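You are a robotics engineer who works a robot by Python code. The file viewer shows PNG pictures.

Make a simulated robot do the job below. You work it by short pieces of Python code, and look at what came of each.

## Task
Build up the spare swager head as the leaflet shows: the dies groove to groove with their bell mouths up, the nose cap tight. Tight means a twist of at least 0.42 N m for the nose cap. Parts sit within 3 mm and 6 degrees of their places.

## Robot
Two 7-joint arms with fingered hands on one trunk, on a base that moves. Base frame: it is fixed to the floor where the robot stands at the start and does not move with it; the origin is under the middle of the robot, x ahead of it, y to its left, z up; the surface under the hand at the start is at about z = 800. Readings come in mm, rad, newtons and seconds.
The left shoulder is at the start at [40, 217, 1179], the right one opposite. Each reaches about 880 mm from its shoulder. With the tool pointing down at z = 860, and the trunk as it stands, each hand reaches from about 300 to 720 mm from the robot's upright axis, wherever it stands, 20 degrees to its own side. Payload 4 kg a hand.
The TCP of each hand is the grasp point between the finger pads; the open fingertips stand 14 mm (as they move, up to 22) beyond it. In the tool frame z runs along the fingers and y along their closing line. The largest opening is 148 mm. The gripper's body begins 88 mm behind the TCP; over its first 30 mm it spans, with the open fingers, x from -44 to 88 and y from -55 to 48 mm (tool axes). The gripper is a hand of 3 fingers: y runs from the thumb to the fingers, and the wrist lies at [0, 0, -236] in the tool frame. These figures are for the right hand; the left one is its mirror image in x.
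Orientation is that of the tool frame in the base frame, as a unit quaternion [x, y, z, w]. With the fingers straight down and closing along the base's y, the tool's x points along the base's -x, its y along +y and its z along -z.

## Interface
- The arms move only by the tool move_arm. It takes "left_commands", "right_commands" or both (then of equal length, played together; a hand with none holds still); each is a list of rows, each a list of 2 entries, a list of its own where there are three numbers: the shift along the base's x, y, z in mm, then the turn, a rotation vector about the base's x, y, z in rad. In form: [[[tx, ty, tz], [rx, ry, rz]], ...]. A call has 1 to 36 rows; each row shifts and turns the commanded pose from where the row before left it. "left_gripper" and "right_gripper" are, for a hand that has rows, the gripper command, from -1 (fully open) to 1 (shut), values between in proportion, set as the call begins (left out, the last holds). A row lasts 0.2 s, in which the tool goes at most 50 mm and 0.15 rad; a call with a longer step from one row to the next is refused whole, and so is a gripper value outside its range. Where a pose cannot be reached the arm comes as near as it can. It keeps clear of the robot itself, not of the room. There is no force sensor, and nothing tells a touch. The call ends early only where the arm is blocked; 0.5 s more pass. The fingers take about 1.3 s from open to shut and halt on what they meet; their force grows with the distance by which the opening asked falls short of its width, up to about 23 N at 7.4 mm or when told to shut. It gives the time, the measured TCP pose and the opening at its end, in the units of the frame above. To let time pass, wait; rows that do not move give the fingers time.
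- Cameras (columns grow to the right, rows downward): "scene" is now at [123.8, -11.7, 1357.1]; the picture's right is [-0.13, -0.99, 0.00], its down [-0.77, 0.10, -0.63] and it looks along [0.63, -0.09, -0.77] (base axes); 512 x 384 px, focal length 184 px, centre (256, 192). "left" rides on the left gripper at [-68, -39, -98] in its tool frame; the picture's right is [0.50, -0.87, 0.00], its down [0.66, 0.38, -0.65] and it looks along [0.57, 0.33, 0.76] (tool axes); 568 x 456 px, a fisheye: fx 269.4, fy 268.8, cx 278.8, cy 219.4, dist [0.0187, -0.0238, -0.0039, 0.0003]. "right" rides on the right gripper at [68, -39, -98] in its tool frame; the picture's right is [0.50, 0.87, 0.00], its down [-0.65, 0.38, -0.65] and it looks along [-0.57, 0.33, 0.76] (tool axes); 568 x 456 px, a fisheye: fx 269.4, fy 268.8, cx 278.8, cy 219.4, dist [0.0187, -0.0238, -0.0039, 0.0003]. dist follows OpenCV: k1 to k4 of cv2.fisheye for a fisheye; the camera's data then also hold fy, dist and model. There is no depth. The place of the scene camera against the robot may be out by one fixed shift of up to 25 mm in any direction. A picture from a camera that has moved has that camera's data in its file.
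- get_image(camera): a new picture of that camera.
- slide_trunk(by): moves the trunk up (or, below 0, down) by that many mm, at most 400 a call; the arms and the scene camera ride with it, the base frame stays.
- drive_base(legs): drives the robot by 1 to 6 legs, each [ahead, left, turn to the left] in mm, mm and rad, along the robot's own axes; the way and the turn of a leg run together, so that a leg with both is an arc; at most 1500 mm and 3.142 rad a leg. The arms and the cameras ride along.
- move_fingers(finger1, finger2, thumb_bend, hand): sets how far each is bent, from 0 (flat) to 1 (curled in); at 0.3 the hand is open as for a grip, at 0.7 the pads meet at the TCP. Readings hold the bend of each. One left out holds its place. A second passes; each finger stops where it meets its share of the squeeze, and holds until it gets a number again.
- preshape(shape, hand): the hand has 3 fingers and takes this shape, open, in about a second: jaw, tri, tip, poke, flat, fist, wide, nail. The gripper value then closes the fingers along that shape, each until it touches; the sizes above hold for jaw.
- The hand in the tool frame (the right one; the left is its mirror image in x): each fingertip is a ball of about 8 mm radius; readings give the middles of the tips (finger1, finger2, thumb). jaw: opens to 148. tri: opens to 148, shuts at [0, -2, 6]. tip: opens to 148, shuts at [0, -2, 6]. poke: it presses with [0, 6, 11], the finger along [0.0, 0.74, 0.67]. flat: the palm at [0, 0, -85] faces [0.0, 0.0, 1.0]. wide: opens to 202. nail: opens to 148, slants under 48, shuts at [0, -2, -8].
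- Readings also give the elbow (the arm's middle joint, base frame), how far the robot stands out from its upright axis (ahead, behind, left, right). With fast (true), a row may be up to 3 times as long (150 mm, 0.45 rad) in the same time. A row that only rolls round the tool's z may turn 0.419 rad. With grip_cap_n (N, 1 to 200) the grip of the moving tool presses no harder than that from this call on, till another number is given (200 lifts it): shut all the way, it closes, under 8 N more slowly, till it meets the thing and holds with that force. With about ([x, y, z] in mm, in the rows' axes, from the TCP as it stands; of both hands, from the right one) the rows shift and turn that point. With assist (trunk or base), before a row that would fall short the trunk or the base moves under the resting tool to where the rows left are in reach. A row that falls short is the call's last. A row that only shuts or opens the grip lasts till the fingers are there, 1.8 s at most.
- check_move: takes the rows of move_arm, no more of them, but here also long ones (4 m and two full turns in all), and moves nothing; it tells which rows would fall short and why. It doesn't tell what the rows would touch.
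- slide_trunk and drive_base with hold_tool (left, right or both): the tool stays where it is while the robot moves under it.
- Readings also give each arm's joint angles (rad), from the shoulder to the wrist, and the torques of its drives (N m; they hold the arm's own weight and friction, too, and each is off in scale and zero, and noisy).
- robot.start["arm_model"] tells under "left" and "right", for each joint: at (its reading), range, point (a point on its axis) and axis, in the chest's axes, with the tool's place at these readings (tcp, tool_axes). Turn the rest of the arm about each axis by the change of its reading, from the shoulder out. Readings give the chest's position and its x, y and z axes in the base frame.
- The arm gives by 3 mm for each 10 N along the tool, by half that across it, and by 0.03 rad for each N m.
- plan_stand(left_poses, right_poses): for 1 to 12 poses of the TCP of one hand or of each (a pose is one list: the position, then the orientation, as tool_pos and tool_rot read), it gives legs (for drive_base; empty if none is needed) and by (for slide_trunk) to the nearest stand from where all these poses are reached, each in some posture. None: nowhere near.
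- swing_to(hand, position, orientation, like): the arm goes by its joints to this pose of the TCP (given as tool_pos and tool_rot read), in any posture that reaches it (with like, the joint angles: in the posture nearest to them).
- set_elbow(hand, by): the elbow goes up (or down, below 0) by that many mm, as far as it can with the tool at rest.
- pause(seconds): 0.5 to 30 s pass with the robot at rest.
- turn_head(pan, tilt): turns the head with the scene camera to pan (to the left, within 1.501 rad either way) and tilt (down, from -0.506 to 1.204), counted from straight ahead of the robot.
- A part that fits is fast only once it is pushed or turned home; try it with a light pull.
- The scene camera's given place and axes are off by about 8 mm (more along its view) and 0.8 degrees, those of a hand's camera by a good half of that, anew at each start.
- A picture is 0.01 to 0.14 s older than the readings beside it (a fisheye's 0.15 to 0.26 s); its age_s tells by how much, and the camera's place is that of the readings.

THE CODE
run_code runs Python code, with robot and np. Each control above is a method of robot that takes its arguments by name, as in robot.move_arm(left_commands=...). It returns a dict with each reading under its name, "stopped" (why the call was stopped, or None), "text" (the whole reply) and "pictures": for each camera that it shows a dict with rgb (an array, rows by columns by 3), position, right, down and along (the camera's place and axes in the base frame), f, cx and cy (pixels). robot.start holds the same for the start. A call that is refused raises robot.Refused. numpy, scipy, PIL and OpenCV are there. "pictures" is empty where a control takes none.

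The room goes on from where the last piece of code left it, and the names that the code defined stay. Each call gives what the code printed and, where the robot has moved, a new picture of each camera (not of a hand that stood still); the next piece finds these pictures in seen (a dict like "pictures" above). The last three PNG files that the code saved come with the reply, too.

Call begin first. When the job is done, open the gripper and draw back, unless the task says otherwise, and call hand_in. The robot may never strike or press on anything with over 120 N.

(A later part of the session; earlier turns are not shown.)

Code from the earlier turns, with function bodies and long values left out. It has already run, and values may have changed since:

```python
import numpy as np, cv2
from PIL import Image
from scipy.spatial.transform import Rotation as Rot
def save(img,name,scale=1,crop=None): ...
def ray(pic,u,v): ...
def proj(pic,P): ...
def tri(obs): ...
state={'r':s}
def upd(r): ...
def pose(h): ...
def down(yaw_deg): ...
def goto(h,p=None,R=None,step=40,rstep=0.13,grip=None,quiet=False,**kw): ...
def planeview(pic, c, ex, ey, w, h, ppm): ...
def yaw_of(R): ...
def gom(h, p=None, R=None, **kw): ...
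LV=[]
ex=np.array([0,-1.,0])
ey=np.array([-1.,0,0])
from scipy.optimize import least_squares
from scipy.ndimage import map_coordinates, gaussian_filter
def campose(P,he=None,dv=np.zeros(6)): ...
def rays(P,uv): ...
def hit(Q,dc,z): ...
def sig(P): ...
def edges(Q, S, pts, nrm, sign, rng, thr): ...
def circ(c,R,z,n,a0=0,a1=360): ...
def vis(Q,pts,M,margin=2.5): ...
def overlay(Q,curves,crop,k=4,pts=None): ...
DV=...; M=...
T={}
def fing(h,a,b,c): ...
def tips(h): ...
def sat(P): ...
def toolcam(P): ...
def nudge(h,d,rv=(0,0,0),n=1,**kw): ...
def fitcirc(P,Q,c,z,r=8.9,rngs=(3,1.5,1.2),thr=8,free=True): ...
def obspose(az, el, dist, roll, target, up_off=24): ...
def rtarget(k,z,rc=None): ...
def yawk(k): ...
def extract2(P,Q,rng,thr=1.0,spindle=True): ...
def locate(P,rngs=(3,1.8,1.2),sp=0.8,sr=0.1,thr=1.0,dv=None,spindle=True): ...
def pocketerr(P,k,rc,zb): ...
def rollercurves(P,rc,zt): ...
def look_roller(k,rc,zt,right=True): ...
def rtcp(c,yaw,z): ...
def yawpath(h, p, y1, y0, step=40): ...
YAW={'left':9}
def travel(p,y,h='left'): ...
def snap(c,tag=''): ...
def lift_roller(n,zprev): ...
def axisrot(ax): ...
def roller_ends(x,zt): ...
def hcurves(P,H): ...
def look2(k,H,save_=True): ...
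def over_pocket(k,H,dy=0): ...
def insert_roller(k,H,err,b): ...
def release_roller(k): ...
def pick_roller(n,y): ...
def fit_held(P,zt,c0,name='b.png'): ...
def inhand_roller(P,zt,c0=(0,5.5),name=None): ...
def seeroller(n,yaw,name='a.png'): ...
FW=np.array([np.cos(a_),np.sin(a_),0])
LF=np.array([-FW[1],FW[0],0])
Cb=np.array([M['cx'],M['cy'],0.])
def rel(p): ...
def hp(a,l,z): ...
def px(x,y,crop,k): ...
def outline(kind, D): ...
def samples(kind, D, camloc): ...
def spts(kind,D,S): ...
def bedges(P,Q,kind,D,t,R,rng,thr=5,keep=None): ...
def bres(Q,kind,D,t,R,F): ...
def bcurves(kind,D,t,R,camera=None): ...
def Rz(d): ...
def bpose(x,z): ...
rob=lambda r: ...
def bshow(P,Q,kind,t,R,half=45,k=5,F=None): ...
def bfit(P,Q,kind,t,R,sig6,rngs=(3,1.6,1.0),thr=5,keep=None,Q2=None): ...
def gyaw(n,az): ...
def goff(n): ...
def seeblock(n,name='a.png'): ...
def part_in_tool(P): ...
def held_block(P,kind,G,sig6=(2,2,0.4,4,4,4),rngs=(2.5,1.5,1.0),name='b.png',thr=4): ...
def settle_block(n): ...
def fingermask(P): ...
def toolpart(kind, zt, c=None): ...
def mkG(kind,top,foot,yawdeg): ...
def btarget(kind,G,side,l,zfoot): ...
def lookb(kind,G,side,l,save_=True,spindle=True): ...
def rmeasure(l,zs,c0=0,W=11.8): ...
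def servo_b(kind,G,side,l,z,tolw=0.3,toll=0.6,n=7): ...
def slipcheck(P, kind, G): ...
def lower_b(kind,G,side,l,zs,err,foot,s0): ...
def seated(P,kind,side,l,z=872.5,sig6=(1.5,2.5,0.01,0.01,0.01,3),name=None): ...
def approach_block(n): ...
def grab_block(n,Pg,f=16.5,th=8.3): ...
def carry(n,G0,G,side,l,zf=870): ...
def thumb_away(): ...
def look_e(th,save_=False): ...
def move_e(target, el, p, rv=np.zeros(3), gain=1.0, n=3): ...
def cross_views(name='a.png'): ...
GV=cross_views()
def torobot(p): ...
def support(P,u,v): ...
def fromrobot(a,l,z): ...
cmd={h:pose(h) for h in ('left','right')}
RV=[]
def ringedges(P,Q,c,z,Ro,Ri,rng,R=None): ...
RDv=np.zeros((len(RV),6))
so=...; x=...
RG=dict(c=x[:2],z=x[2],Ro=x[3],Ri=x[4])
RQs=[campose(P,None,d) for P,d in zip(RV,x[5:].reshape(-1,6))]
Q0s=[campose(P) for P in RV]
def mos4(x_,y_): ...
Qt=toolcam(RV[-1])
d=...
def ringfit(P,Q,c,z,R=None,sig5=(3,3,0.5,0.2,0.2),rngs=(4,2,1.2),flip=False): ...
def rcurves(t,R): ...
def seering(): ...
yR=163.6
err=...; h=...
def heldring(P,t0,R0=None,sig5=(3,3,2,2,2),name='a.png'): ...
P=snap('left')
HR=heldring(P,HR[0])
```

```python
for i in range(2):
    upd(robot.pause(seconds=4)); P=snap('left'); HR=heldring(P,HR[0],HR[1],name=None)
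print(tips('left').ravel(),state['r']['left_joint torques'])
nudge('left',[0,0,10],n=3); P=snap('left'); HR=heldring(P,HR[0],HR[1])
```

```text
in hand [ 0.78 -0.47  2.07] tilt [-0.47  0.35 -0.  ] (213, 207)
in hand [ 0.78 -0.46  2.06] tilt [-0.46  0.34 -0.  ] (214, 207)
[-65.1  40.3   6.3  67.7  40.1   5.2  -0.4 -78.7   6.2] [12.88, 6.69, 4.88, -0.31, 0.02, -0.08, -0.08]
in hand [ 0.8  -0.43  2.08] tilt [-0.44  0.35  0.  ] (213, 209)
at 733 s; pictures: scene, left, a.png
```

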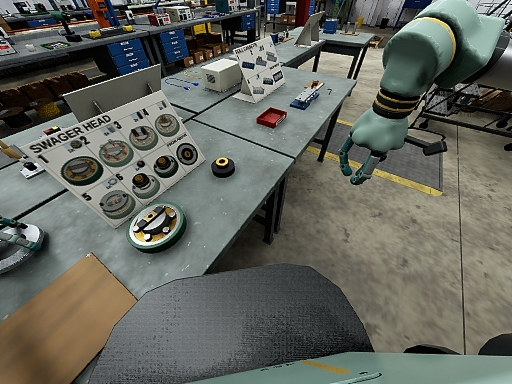

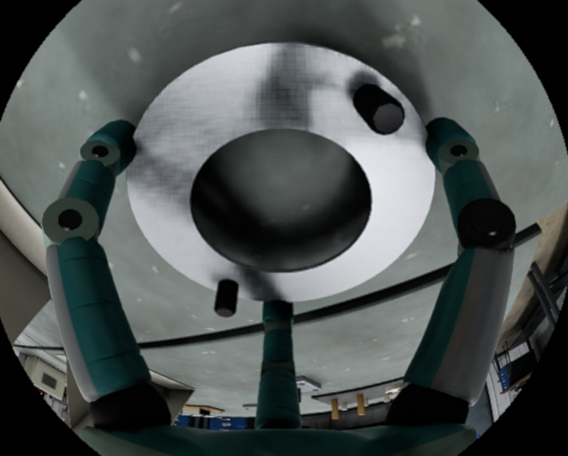

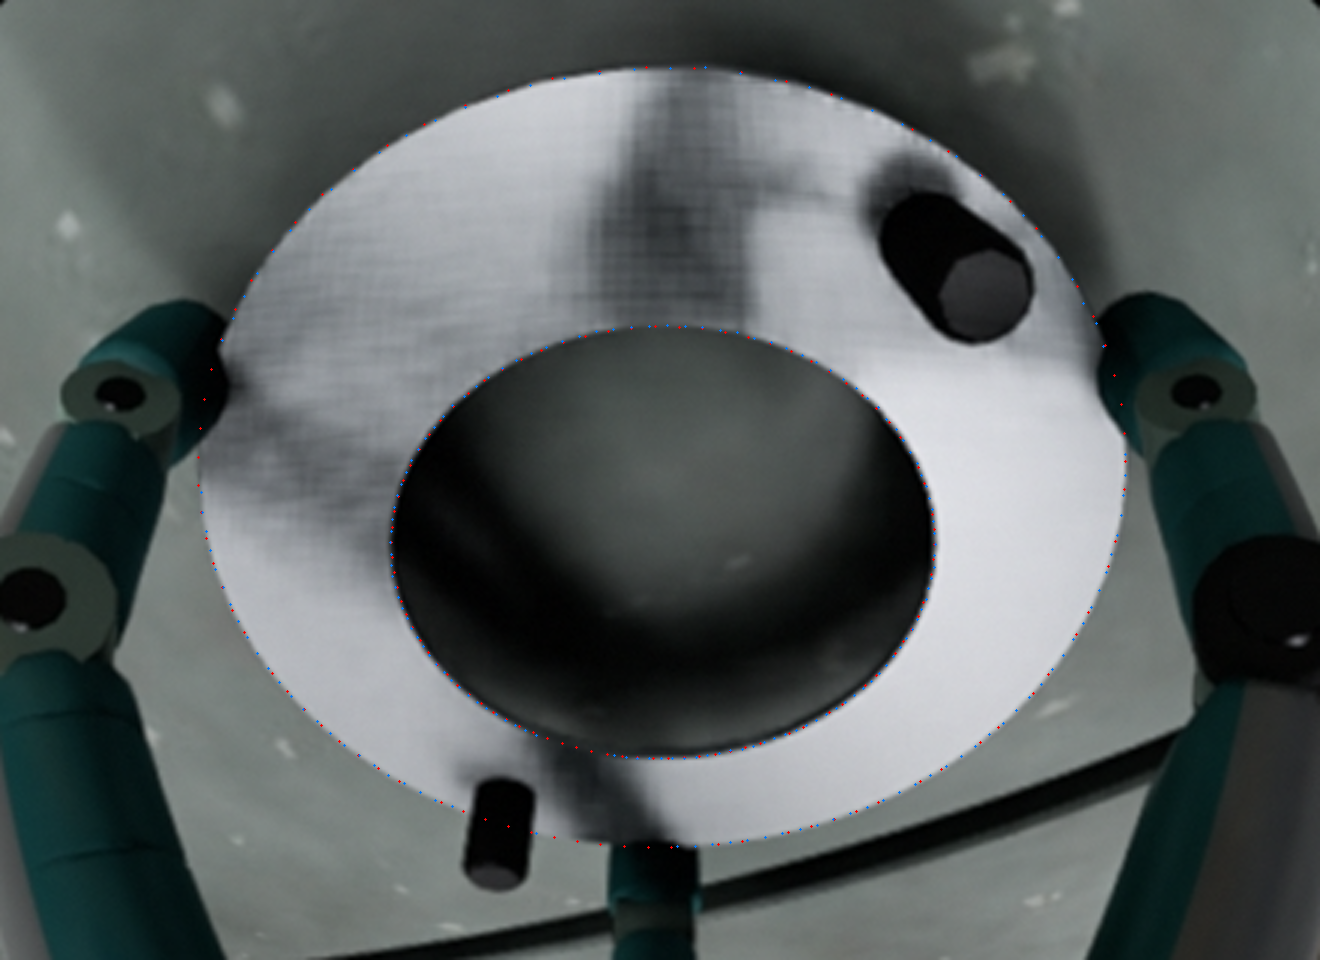

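```python
def pegs_in_tool(P,HR):
    Qt=toolcam(P); a=P['rgb'].astype(float).mean(2)
    # azimuth at which two upright pegs best cover dark pixels
    best=[]
    for az in np.arange(0,180,0.25):
        pts=[]
        for s_ in (1,-1):
            c=s_*62.7*np.array([np.cos(np.radians(az)),np.sin(np.radians(az))])
            for z in (-1,-6,-12,-18): pts.append(HR[0]+HR[1].apply(circ(c,5.6,z,16)[0]))
        uv=proj(Qt,np.vstack(pts)); best.append((map_coordinates(a,[uv[:,1],uv[:,0]],order=1).mean(),az))
    return min(best)[1]
azT=pegs_in_tool(P,HR); print('pegs in tool',azT,'world',180+yR-azT)
gom('left',[880,112,850],down(yR),step=10,quiet=True)
gom('left',[760,160,850],down(yR),step=15,quiet=True)
P=snap('left'); HR=heldring(P,HR[0],HR[1],name=None)
gom('left',[610,160,850],down(yR),step=15,quiet=True)
yP=(M['psi']+90+azT-180)%180; print('place yaw',yP)
gom('left',[590,140,912],down(yP),step=12,rstep=0.06,quiet=True); YAW['left']=yP
P=snap('left'); HR=heldring(P,HR[0],HR[1],name=None)
gom('left',hp(0,0,912),down(yP),step=15,quiet=True)
P=snap('left'); HR=heldring(P,HR[0],HR[1],name=None)
save(P['rgb'],'a.png',3,(60,0,500,340))
```

```text
pegs in tool 59.75 world 283.85
in hand [ 0.88 -0.43  2.12] tilt [-0.42  0.34  0.  ] (206, 197)
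place yaw 131.6722239071798
in hand [ 1.06 -0.48  2.21] tilt [-0.56  0.27 -0.  ] (214, 187)
in hand [ 1.06 -0.35  2.4 ] tilt [-0.43  0.5   0.  ] (215, 179)
at 747 s; pictures: scene, left, a.png
```

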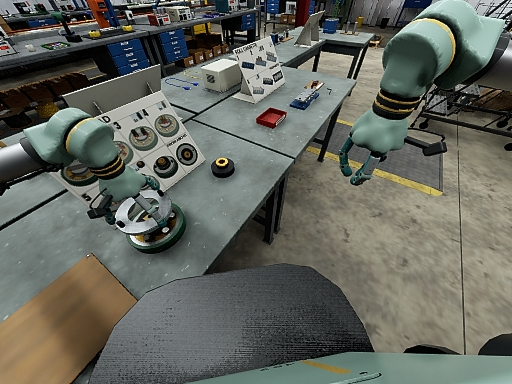

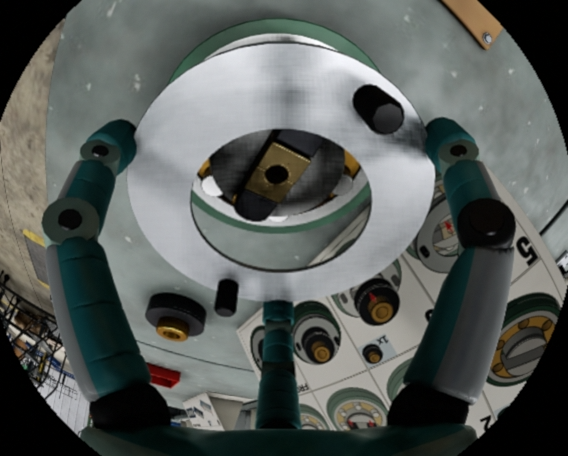

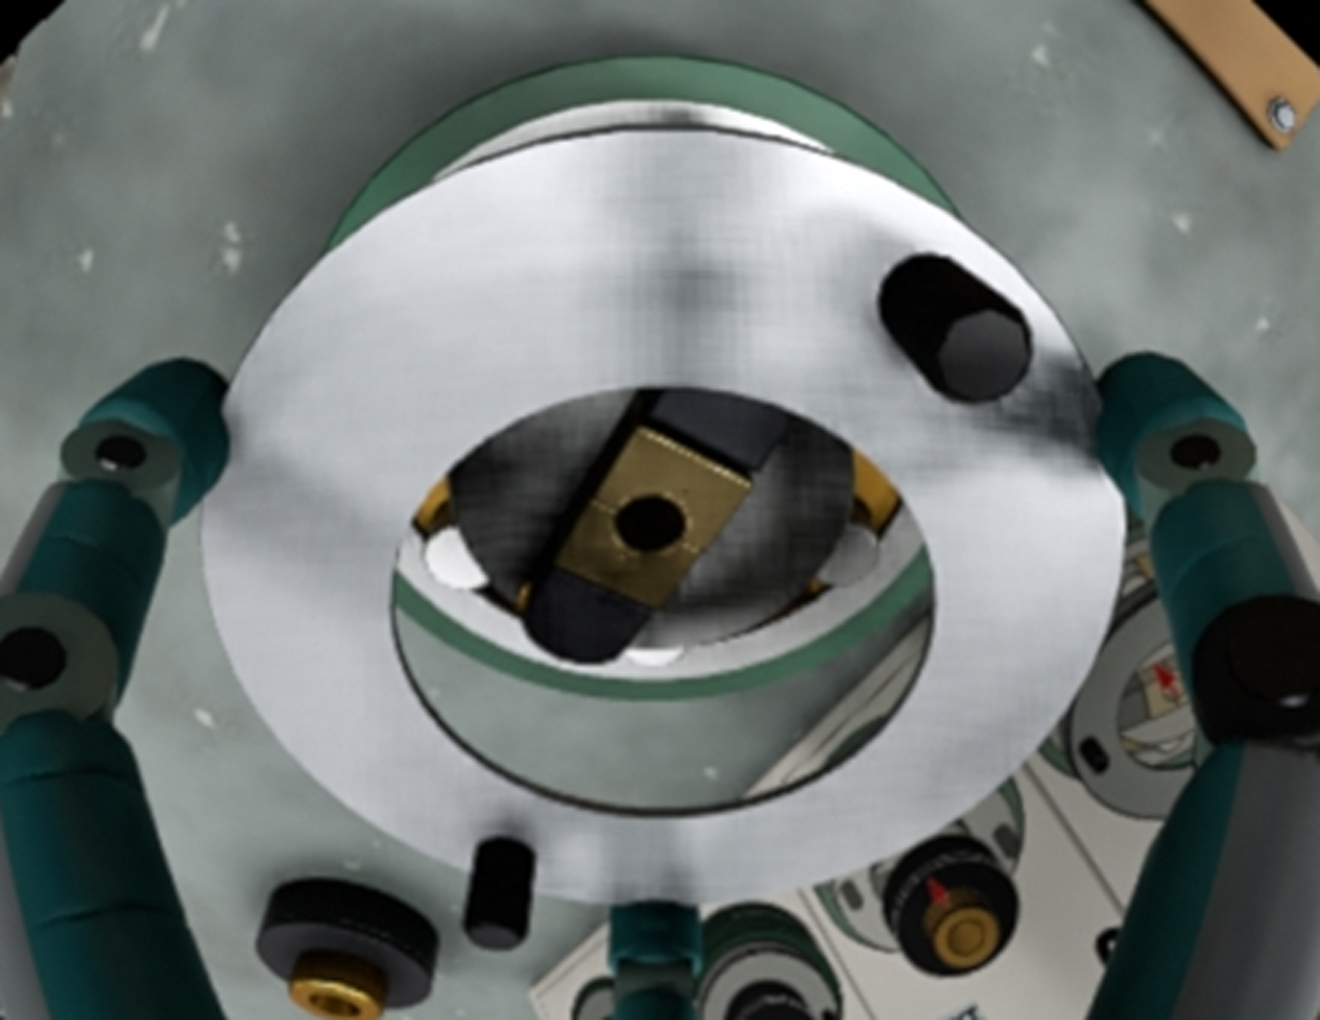

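```python
# calibrate the green rim and the dies' top from earlier views
def circfit(VS,Qs,c,r,z,sigk,sg,rng=2.5,fixc=True,visf=None):
    x=np.array([*c,r,z],float)
    for rg in (rng,1.2):
        FF=[]
        for P,Q in zip(VS,Qs):
            p,n=circ(x[:2],x[2],x[3],90)
            if visf: m=visf(Q,p); p,n=p[m],n[m]
            U,_=edges(Q,sig(P)[sigk],p,n,sg,rg,5); FF.append(rays(P,U))
        so=least_squares(lambda x:np.r_[np.concatenate([np.linalg.norm(hit(Q,dc,x[3])-x[:2],axis=1)-x[2] for Q,dc in zip(Qs,FF)])],x,loss='cauchy',f_scale=0.3); x=so.x
    return x,np.median(abs(so.fun))
LQ=[campose(P,None,d) for P,d in zip(LV,DV)]
rim,md=circfit(LV[:7],LQ[:7],(M['cx'],M['cy']),84,834.5,'R',1); print(rim,md)
hole,md=circfit(GV,[v['Q'] for v in GV],hp(0,-0.5,0)[:2],6.3,873.5,'R',1,1.5); print(rel([*hole[:2],0]),hole,md)
def ringvis(Q,pts,t,R):
    o=Q['position']; ax=R.apply([0,0,1.]); ok=np.ones(len(pts),bool); d=pts-o
    down_=ax*np.sign(-ax[2])
    def rad(off):
        c=t+down_*off; s_=((c-o)@ax)/(d@ax); return np.linalg.norm(o+d*s_[:,None]-c,axis=1),s_
    r0,s0=rad(0); r1,_=rad(3.5); r2,_=rad(14.5)
    return (s0>1.0)|((r0<RG['Ri']-2)&(r1<RG['Ri']-1.5))|((r0>RG['Ro']+2)&(r2>RG['Ro']+2))
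def locate_r(P,HR,rngs=(3,1.6,1.1)):
    dv=np.zeros(6); p0,R0_=P['bp']; S=sig(P); c=np.array([M['cx'],M['cy']])
    for rng in rngs:
        Q=campose(P,None,dv); p=p0+dv[:3]; R=Rot.from_rotvec(np.radians(dv[3:]))*R0_; t,Rr=p+R.apply(HR[0]),R*HR[1]
        F=[]
        for cc,r,z,k,sg,thr,occ in ((c,M['R2'],M['z'],'R',-1,8,True),(rim[:2],rim[2],rim[3],'R',1,5,True),(hole[:2],hole[2],hole[3],'R',1,8,False)):
            pts,n=circ(cc,r,z,180 if r>20 else 30); m=ringvis(Q,pts,t,Rr)
            if occ: m&=vis(Q,pts,dict(M,zs=873.5),2)
            if m.sum()>2:
                U,_=edges(Q,S[k],pts[m],n[m],sg,rng,thr)
                if len(U): U=U[fingermask(P)[np.round(U[:,1]).astype(int),np.round(U[:,0]).astype(int)]==0]
                if len(U): F.append((cc,r,z,U,rays(P,U)))
        L=[]
        for a0,l0,nn,along in ((0,16.5,LF,FW),(0,-17.6,-LF,FW),(11.9,-0.5,FW,LF),(-11.9,-0.5,-FW,LF)):
            ss=np.linspace(-10,10,14) if along is FW else np.linspace(-15,15,18); pts=hp(a0,l0,873.5)+ss[:,None]*along; m=ringvis(Q,pts,t,Rr)
            if m.sum()>2:
                U,_=edges(Q,S['Y'],pts[m],np.tile(nn,(m.sum(),1)),-1,rng,6)
                if len(U): L.append((hp(a0,l0,0)[:2],nn[:2],U,rays(P,U)))
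        def res(x):
            Q=campose(P,None,x)
            return np.concatenate([np.linalg.norm(hit(Q,dc,z)-cc,axis=1)-r for cc,r,z,U,dc in F]+[(hit(Q,dc,873.5)-q)@nn for q,nn,U,dc in L])
        so=least_squares(lambda x:np.r_[rob(res(x)/0.7),x[:3]/0.8,x[3:]/0.1],dv); dv=so.x
    r=res(dv); P['Q']=campose(P,None,dv); P['dv']=dv; P['true']=(p0+dv[:3],Rot.from_rotvec(np.radians(dv[3:]))*R0_)
    P['fit']=(len(r),int((abs(r)<0.4).sum())); P['U']=np.vstack([f[3] for f in F]+[l[2] for l in L]); P['sd']=np.sqrt(np.diag(np.linalg.inv(so.jac.T@so.jac)))[:3]
    return P['true']
def lookring(HR,name='a.png'):
    P=snap('left'); H2=ringfit(P,toolcam(P),HR[0][:2],HR[0][2],HR[1],(1,1,1.5,1,1),(2.5,1.2)); p,R=locate_r(P,H2)
    t,Rr=p+R.apply(H2[0]),R*H2[1]; ax=Rr.apply([0,0,1.]); rv=np.cross(ax,[0,0,-1.])
    print(' ring',rel(t),'lean',np.degrees(rv[:2]),'in hand',H2[0],np.degrees(H2[1].as_rotvec()[:2]),'fit',P['fit'],'dv',P['dv'][:3],P['sd'])
    if name: Image.fromarray(overlay(P['Q'],rcurves(t,Rr)+[circ((M['cx'],M['cy']),M['Rs'],M['zs'],90)[0]],(110,10,450,320),4,P['U'])).save(name)
    return (Cb-t)[:2],t,rv,H2,P
err,t,rv,H2,P=lookring(HR)
nudge('left',[*err,888-t[2]],rv,n=4)
err,t,rv,H2,P=lookring(HR)
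```

```text
[513.26 -67.63  85.34 833.95] 0.15671539863846817
[ 0.32 -0.48  0.  ] [513.45 -68.23   6.73 872.98] 0.18881647511343802
 ring [  1.64   1.11 909.8 ] lean [0.72 0.36] in hand [ 1.07 -0.37  2.41] [-0.47  0.49] fit (244, 225) dv [ 0.04 -0.8  -0.05] [0.13 0.12 0.13]
 ring [ -0.73  -0.79 887.29] lean [0.13 0.11] in hand [ 1.06 -0.38  2.37] [-0.46  0.4 ] fit (202, 187) dv [0.2  0.57 0.42] [0.11 0.11 0.13]
at 750 s; pictures: scene, left, a.png
```

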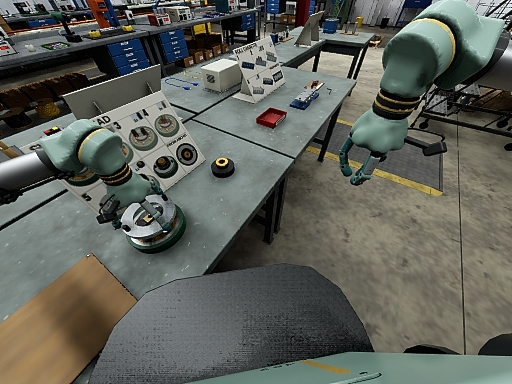

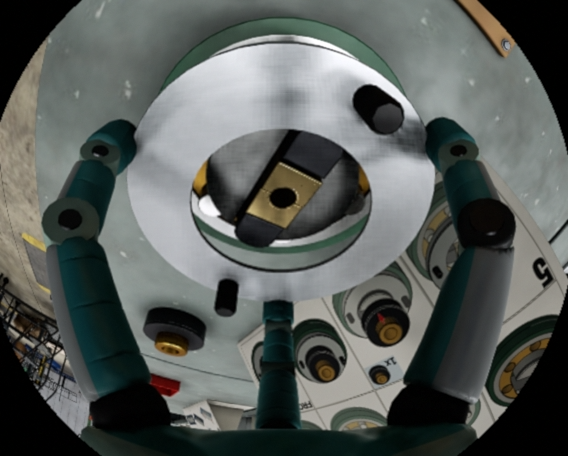

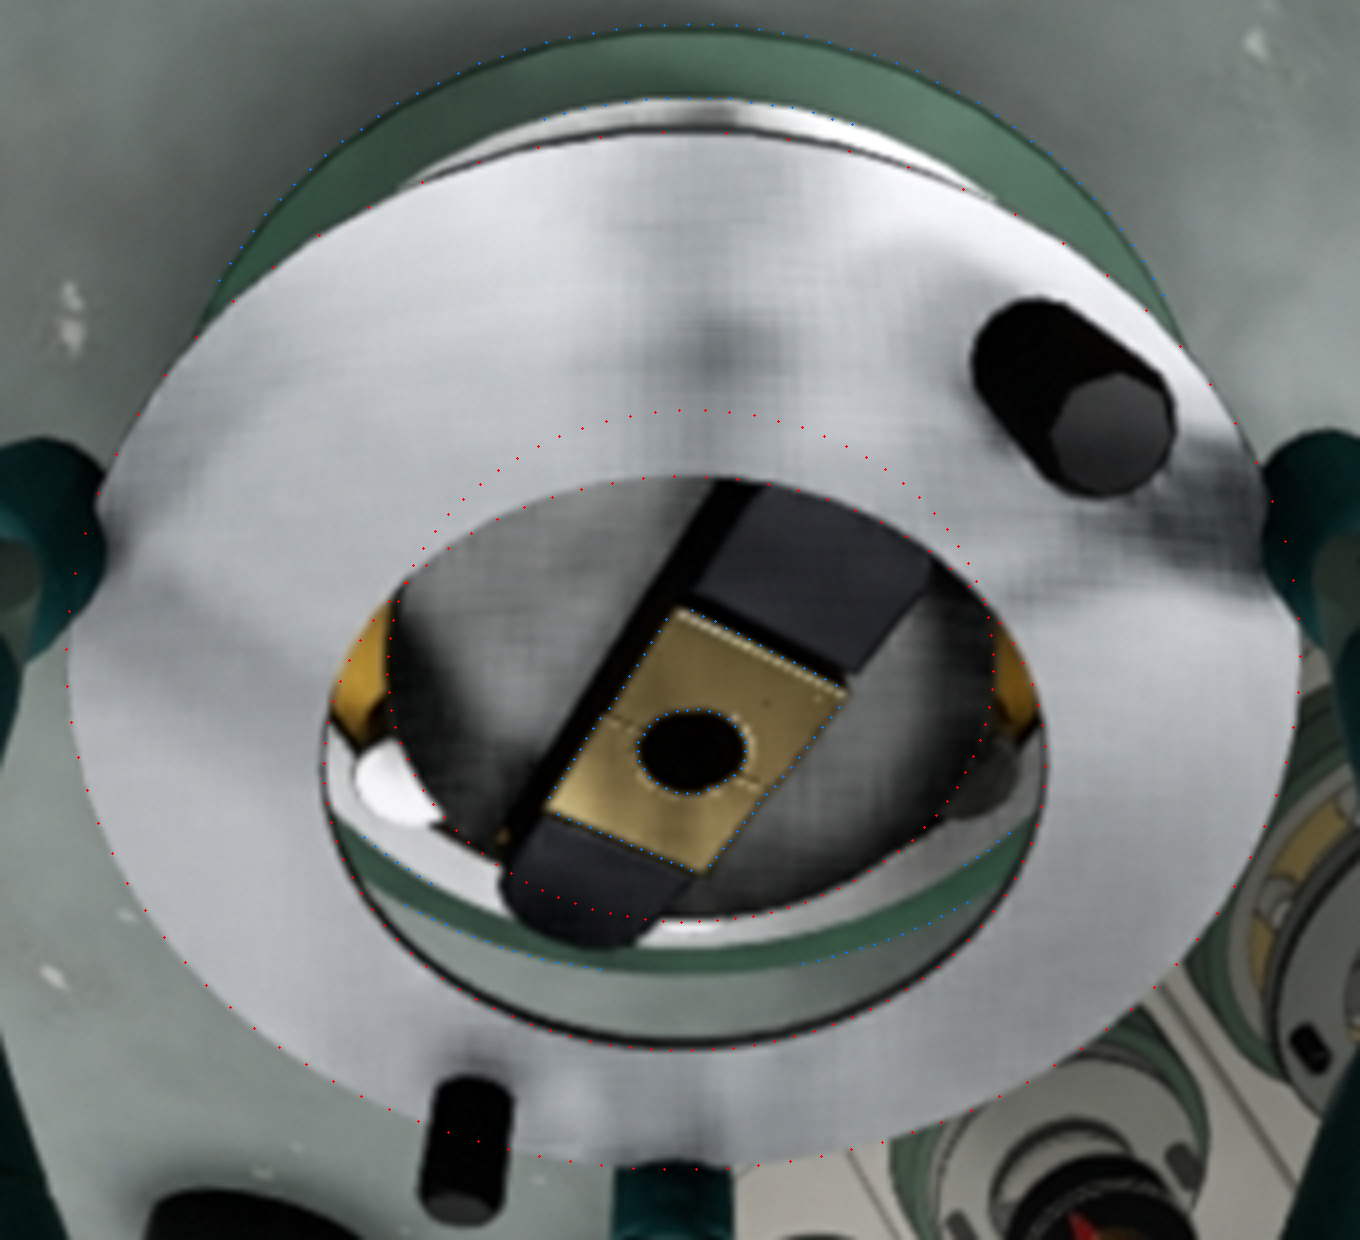

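```python
HR=H2
def servo_ring(z,tol=0.4,n=7,off=np.zeros(3)):
    for i in range(n):
        err,t,rv,H2,P=lookring(HR); err=err+off[:2]
        assert abs(H2[0][2]-HR[0][2])<1.2 and np.linalg.norm((H2[1]*HR[1].inv()).as_rotvec())<0.02,'ring moved in the grip'
        if np.hypot(*err)<tol and abs(t[2]-z)<1.2: break
        nudge('left',[*err*0.75,(z-t[2])*0.85],n=3)
    return err,t
def step_ring(z,err,t):
    nudge('left',[*err*0.6,z-t[2]],n=5); err,t,rv,H2,P=lookring(HR)
    assert abs(H2[0][2]-HR[0][2])<1.2 and np.linalg.norm((H2[1]*HR[1].inv()).as_rotvec())<0.02,'ring moved in the grip'
    return err,t
err,t=servo_ring(879,0.45,off=0.2*LF)
err,t=step_ring(873,err,t)
err,t=servo_ring(868.5,0.35)
err,t=step_ring(863,err,t)
```

```text
ring [ -0.73  -0.9  887.41] lean [0.14 0.15] in hand [ 1.04 -0.36  2.37] [-0.43  0.42] fit (199, 185) dv [0.19 0.52 0.5 ] [0.11 0.11 0.13]
 ring [  0.22  -0.42 879.92] lean [0.08 0.17] in hand [ 1.   -0.35  2.35] [-0.4   0.41] fit (171, 159) dv [-0.34 -0.17  0.64] [0.1  0.11 0.15]
 ring [ -0.57   0.85 879.34] lean [0.13 0.19] in hand [ 1.   -0.34  2.36] [-0.39  0.41] fit (146, 134) dv [-0.21  0.34  0.08] [0.1  0.13 0.17]
 ring [  0.4    1.39 879.43] lean [0.09 0.18] in hand [ 1.01 -0.34  2.34] [-0.38  0.38] fit (147, 133) dv [-0.06 -0.01  0.66] [0.1  0.13 0.17]
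 ring [  0.18  -0.28 878.56] lean [0.09 0.18] in hand [ 1.   -0.35  2.36] [-0.4   0.41] fit (163, 154) dv [-0.55 -0.07  0.4 ] [0.1  0.12 0.17]
 ring [  0.18  -0.37 879.58] lean [0.11 0.16] in hand [ 1.   -0.35  2.36] [-0.39  0.41] fit (168, 157) dv [0.97 0.62 1.66] [0.1  0.11 0.16]
 ring [ -0.33   0.45 878.81] lean [0.15 0.17] in hand [ 1.01 -0.34  2.37] [-0.4   0.42] fit (147, 134) dv [0.53 0.49 0.72] [0.1  0.13 0.17]
 ring [ -0.13   0.32 872.42] lean [0.18 0.21] in hand [ 0.95 -0.32  2.32] [-0.35  0.42] fit (150, 135) dv [-0.3   0.12  0.69] [0.1  0.12 0.16]
 ring [ -0.15   0.4  872.45] lean [0.17 0.2 ] in hand [ 0.96 -0.32  2.32] [-0.35  0.41] fit (150, 132) dv [-0.3   0.15  0.67] [0.1  0.12 0.16]
 ring [  0.86   0.83 869.51] lean [0.05 0.23] in hand [ 0.94 -0.32  2.33] [-0.34  0.43] fit (152, 142) dv [-0.86  0.07 -0.06] [0.1  0.12 0.16]
 ring [ -1.34   0.6  868.66] lean [0.1  0.14] in hand [ 0.98 -0.35  2.34] [-0.36  0.37] fit (150, 136) dv [-0.46 -0.08  0.49] [0.1  0.12 0.16]
 ring [ -0.79  -0.4  867.77] lean [0.14 0.18] in hand [ 0.94 -0.39  2.36] [-0.41  0.43] fit (154, 143) dv [0.08 0.51 0.89] [0.1  0.11 0.15]
 ring [ -0.68  -0.39 869.  ] lean [0.17 0.18] in hand [ 0.95 -0.38  2.37] [-0.39  0.42] fit (152, 139) dv [-0.3  -0.38  0.45] [0.1  0.12 0.16]
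 ring [  0.32  -0.06 868.2 ] lean [0.14 0.28] in hand [ 0.93 -0.33  2.36] [-0.35  0.46] fit (163, 151) dv [-0.59  0.4   0.29] [0.1  0.11 0.15]
 ring [  0.43  -0.25 863.76] lean [0.13 0.25] in hand [ 0.9  -0.34  2.33] [-0.34  0.43] fit (169, 158) dv [-0.69 -0.11  0.47] [0.1  0.1  0.14]
at 769 s; pictures: scene, left, a.png
```

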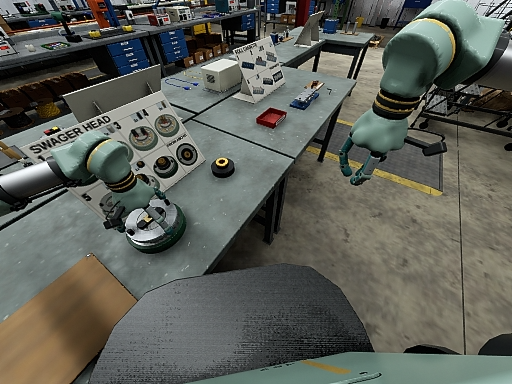

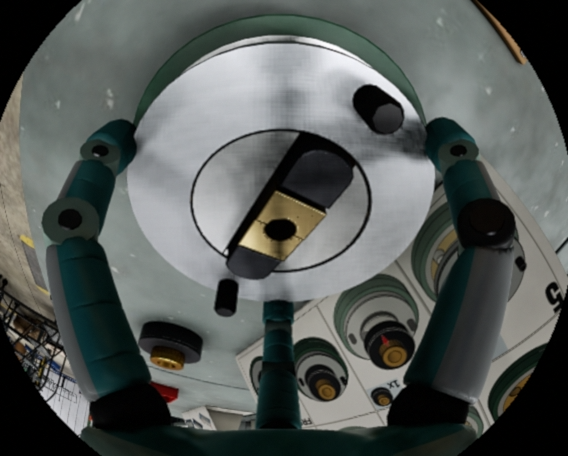

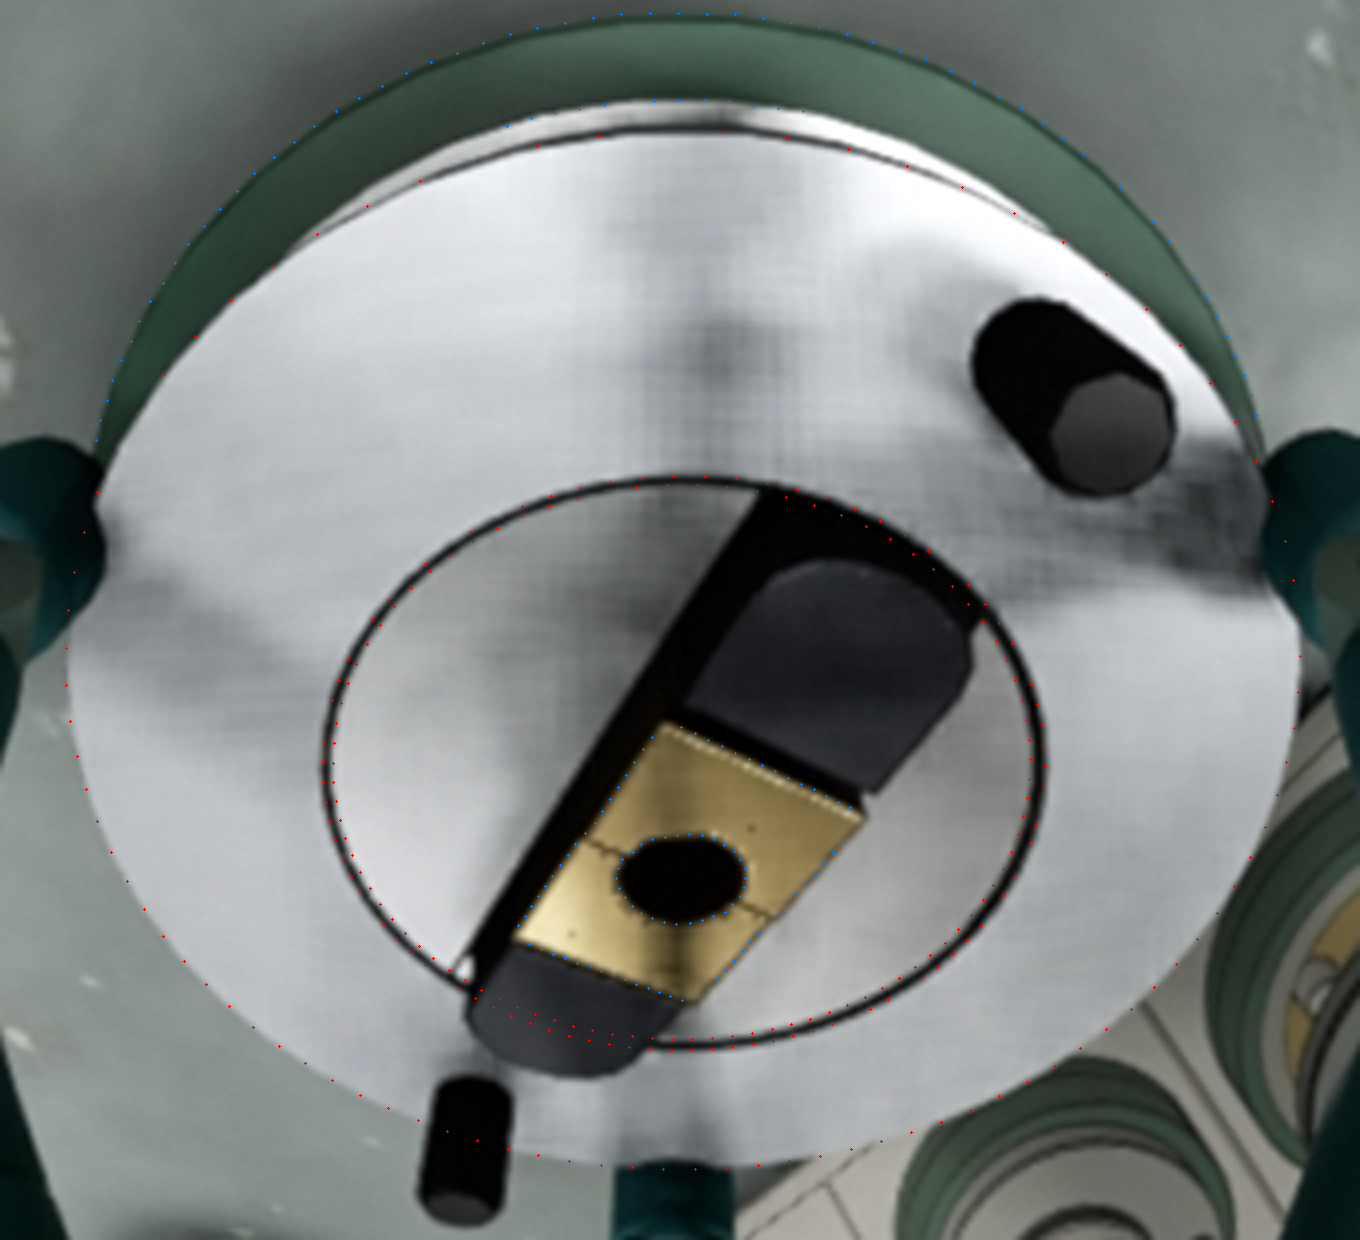

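```python
for z in (858,853.5,851.2):
    nudge('left',[*err*0.6,z-t[2]],n=4); err,t,rv,H2,P=lookring(HR)
    if HR[0][2]-H2[0][2]>0.6: break
for i in range(3):
    if HR[0][2]-H2[0][2]>0.6: break
    nudge('left',[*err*0.6,-1.0],n=2); err,t,rv,H2,P=lookring(HR)
```

```text
ring [  0.65  -0.01 857.93] lean [0.24 0.1 ] in hand [ 0.91 -0.38  2.53] [-0.49  0.45] fit (155, 137) dv [ 0.4  -0.26  0.81] [0.1  0.11 0.14]
 ring [ -0.07  -0.48 853.  ] lean [0.29 0.22] in hand [ 0.92 -0.44  2.63] [-0.45  0.53] fit (153, 138) dv [-0.56 -0.9  -0.28] [0.1  0.1  0.13]
 ring [  0.14   0.57 851.31] lean [0.18 0.16] in hand [ 0.98 -0.41  2.6 ] [-0.46  0.42] fit (151, 134) dv [-0.12  1.02  0.1 ] [0.1  0.1  0.13]
 ring [  0.04   0.54 851.39] lean [0.22 0.15] in hand [ 0.97 -0.41  2.6 ] [-0.44  0.41] fit (151, 134) dv [-0.15  1.13  0.04] [0.1  0.1  0.13]
 ring [  0.14   0.58 850.93] lean [0.19 0.01] in hand [ 0.97 -0.46  2.21] [-0.5   0.34] fit (152, 139) dv [-0.35  0.22  0.72] [0.1  0.1  0.13]
 ring [ -0.19  -0.31 850.92] lean [0.21 0.02] in hand [ 0.97 -0.54  1.89] [-0.49  0.35] fit (151, 137) dv [-0.29 -0.68  1.52] [0.1  0.1  0.13]
at 777 s; pictures: scene, left, a.png
```

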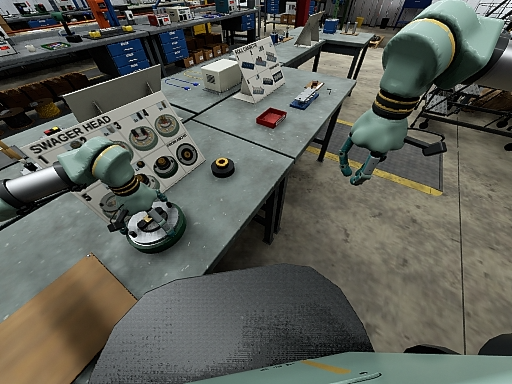

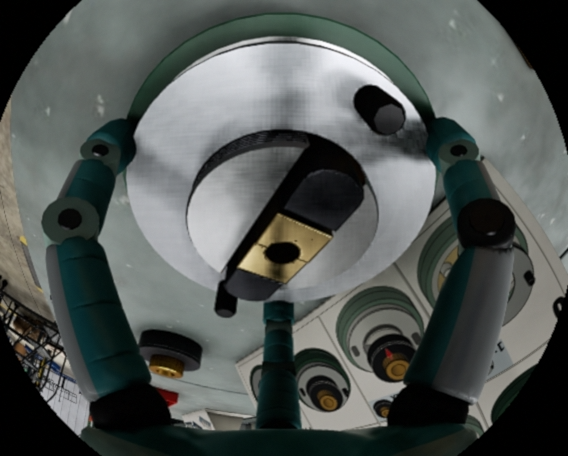

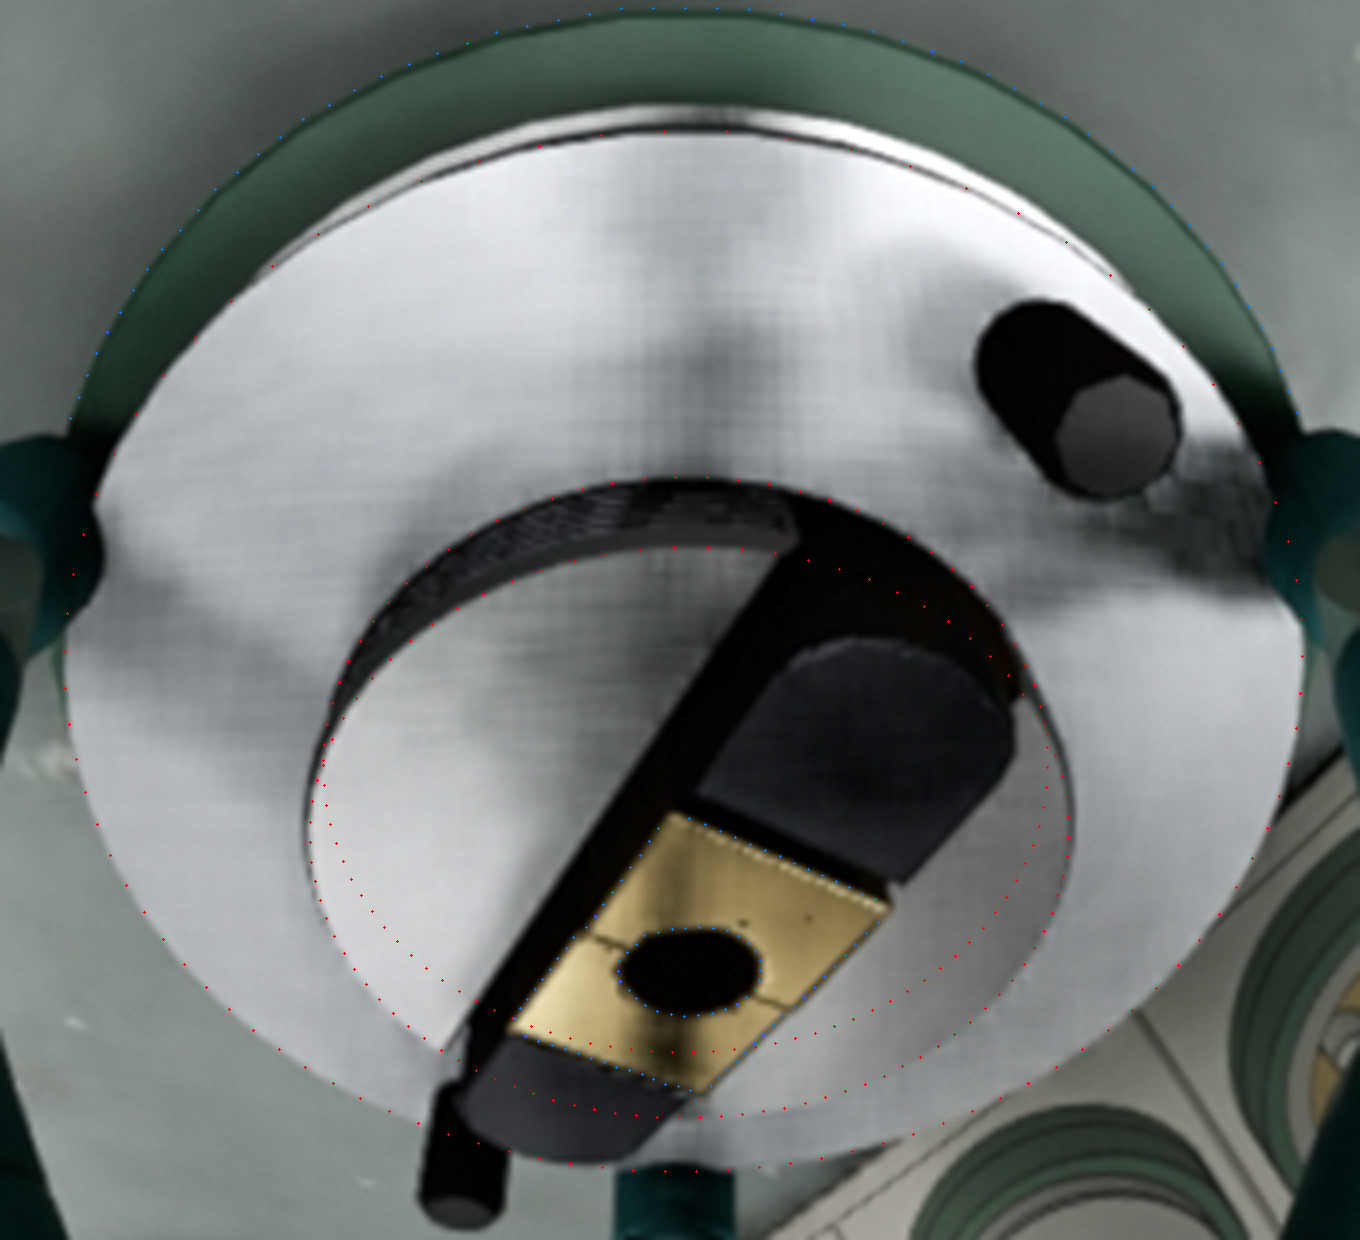

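```python
fing('left',0.28,0.28,0.28); fing('left',0.23,0.23,0.23)
nudge('left',[0,0,40],n=5); nudge('left',[0,0,45],n=3); fing('left',0.3,0.3,0.3)
P=snap('left'); Q=campose(P); t,R=ringfit(P,Q,Cb[:2],850.9,sig5=(3,3,1,1,1)); print(rel(t),np.degrees(R.as_rotvec()),ringfit.q)
Image.fromarray(planeview(Q,hp(0,0,851),-LF,-FW,190,190,5)).save('a.png')
```

```text
[ -0.75  -0.12 850.57] [ 0.13 -0.2   0.  ] (159, 136)
at 783 s; pictures: scene, left, a.png
```

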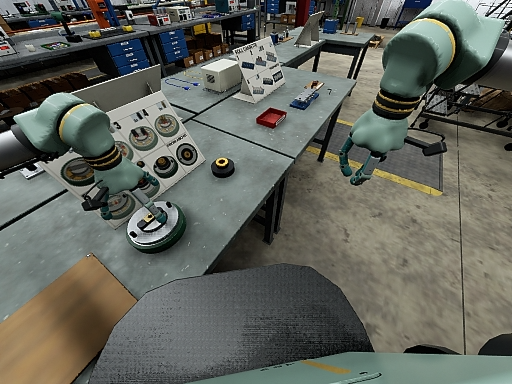

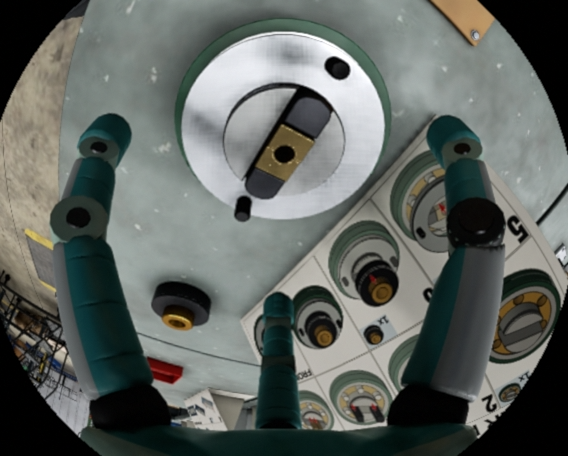

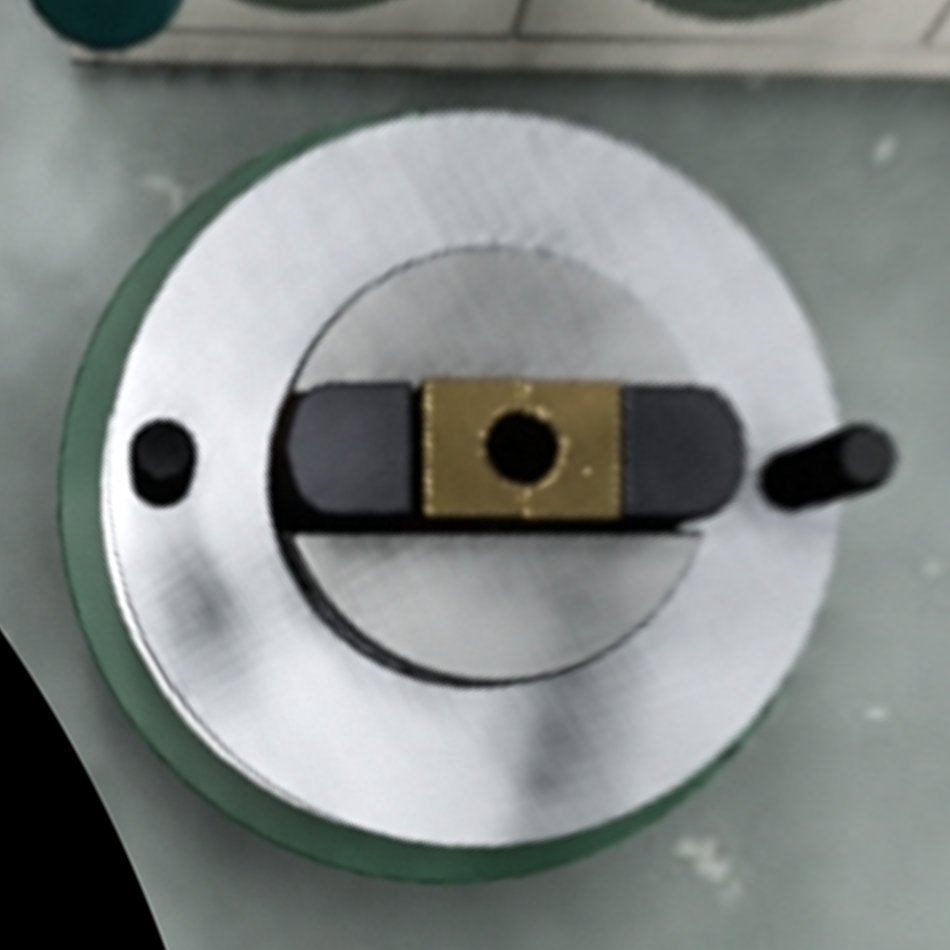

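```python
import inspect
print(YAW, cmd)
p,R=pose('left')
goto('left',[p[0],p[1],1000],down(131.7))
print(fromrobot(400,330,1000))
```

```text
{'left': np.float64(131.6722239071798)} {'left': (array([512.12, -69.25, 936.33]), Rotation.from_matrix(array([[ 0.66, -0.75, -0.01],
                            [-0.75, -0.66,  0.01],
                            [-0.01, -0.  , -1.  ]]))), 'right': (array([ -14.2, -223.5, 1034.2]), Rotation.from_matrix(array([[-0.53,  0.85, -0.  ],
                            [ 0.85,  0.53,  0.  ],
                            [ 0.  , -0.  , -1.  ]])))}
left t 783.8 pos [ 509.9  -67.3 1000.3] cmd-err [0.  1.1 0.3] rot-err deg [-0.04 -0.36 -0.22] w 127.0 stopped None
[ 559.91   27.14 1000.  ]
at 784 s; pictures: scene, left
```

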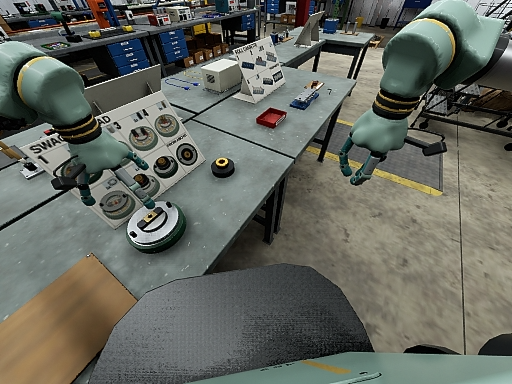

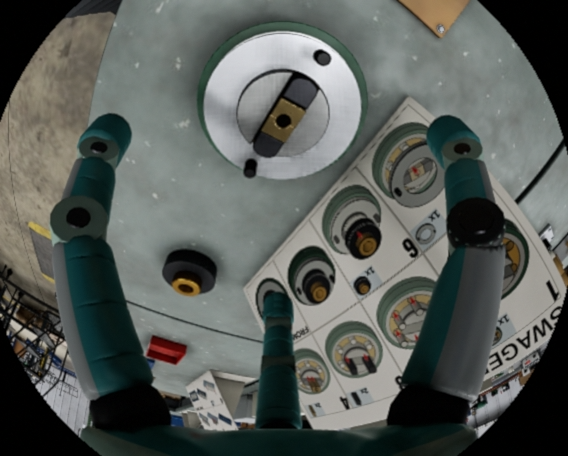

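```python
travel(fromrobot(400,300,1020),110)
r=upd(robot.drive_base(legs=[[0,0,0.842],[0,-107,0]]))
print(r['text'])
cmd={h:pose(h) for h in ('left','right')}
YAW['left']=yaw_of(pose('left')[1]); YAW['right']=yaw_of(pose('right')[1]); print(YAW)
```

```text
t: 789.2
left_tool_pos: [538.2, 319.2, 1020.2]
left_tool_rot: [0.983, -0.185, -0.002, 0.001]
left_gripper_width: 127.0
left_shape: fingers
left_bend: [0.3, 0.3, 0.25]
left_fingertips: [[-70.5, 40.6, 5.6], [70.7, 41.2, 6.2], [-0.2, -82.5, 6.0]]
left_joint angles: [1.649, 1.075, -1.388, 2.138, -2.176, 2.197, 1.824]
left_joint torques: [12.11, -0.17, 5.97, -0.61, 0.08, -0.11, -0.09]
left_elbow: [460.1, 582.7, 1198.2]
right_tool_pos: [351.2, -248.3, 1034.9]
right_tool_rot: [0.088, 0.996, 0.0, -0.001]
right_gripper_width: 11.0
right_shape: jaw
right_bend: [0.67, 0.67, 0.67]
right_fingertips: [[12.3, 6.3, 6.7], [-11.8, 7.3, 6.3], [0.5, -13.2, 6.0]]
right_joint angles: [1.862, 1.073, -1.614, 2.117, -2.042, 2.072, 1.778]
right_joint torques: [12.76, -2.8, 6.15, -1.3, 0.03, -0.05, 0.06]
right_elbow: [124.6, -410.4, 1231.1]
trunk travel left (down, up): [-349.0, 156.0]
robot x, y, heading: [65.5, 161.0, -0.32]
stands out: [477.0, 276.0, 594.0, 589.0]
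chest position: [73.2, 160.6, 1177.0]
chest axes: [[0.9488, -0.3158, -0.0037], [0.3158, 0.9488, -0.0009], [0.0038, -0.0003, 1.0]]
head pan, tilt: [-0.134, 0.88]
{'left': np.float64(158.6830011483864), 'right': np.float64(-10.098342983719299)}
at 789 s; pictures: scene, right, left
```

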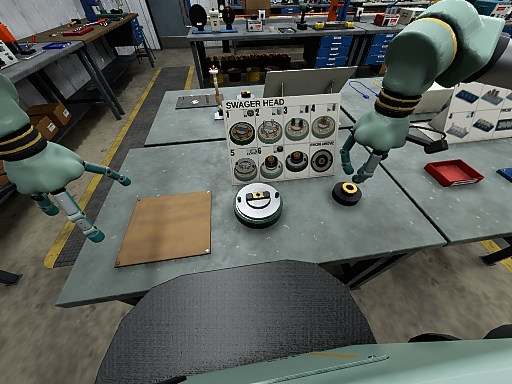

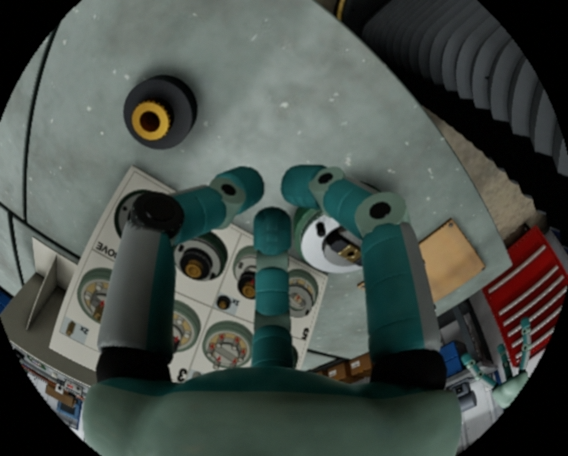

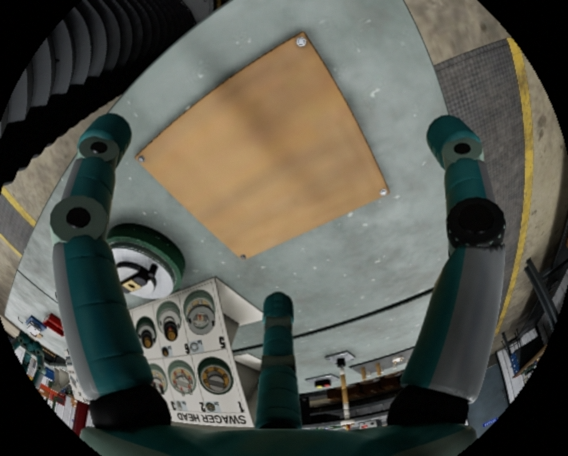

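```python
fing('right',0.3,0.3,0.3)
VC=[]
for y in (-10,):
    travel([417,-397,940],y,'right'); robot.pause(seconds=0.5); upd(robot.pause(seconds=0.5)); P=snap('right'); VC.append(P)
    print(pose('right')[0],state['r']['right_joint angles'])
save(P['rgb'],'c0.png',2)
```

```text
[ 414.  -396.   939.1] [1.663, 1.07, -1.714, 1.569, -2.101, 1.826, 1.346]
at 794 s; pictures: scene, right, c0.png
```

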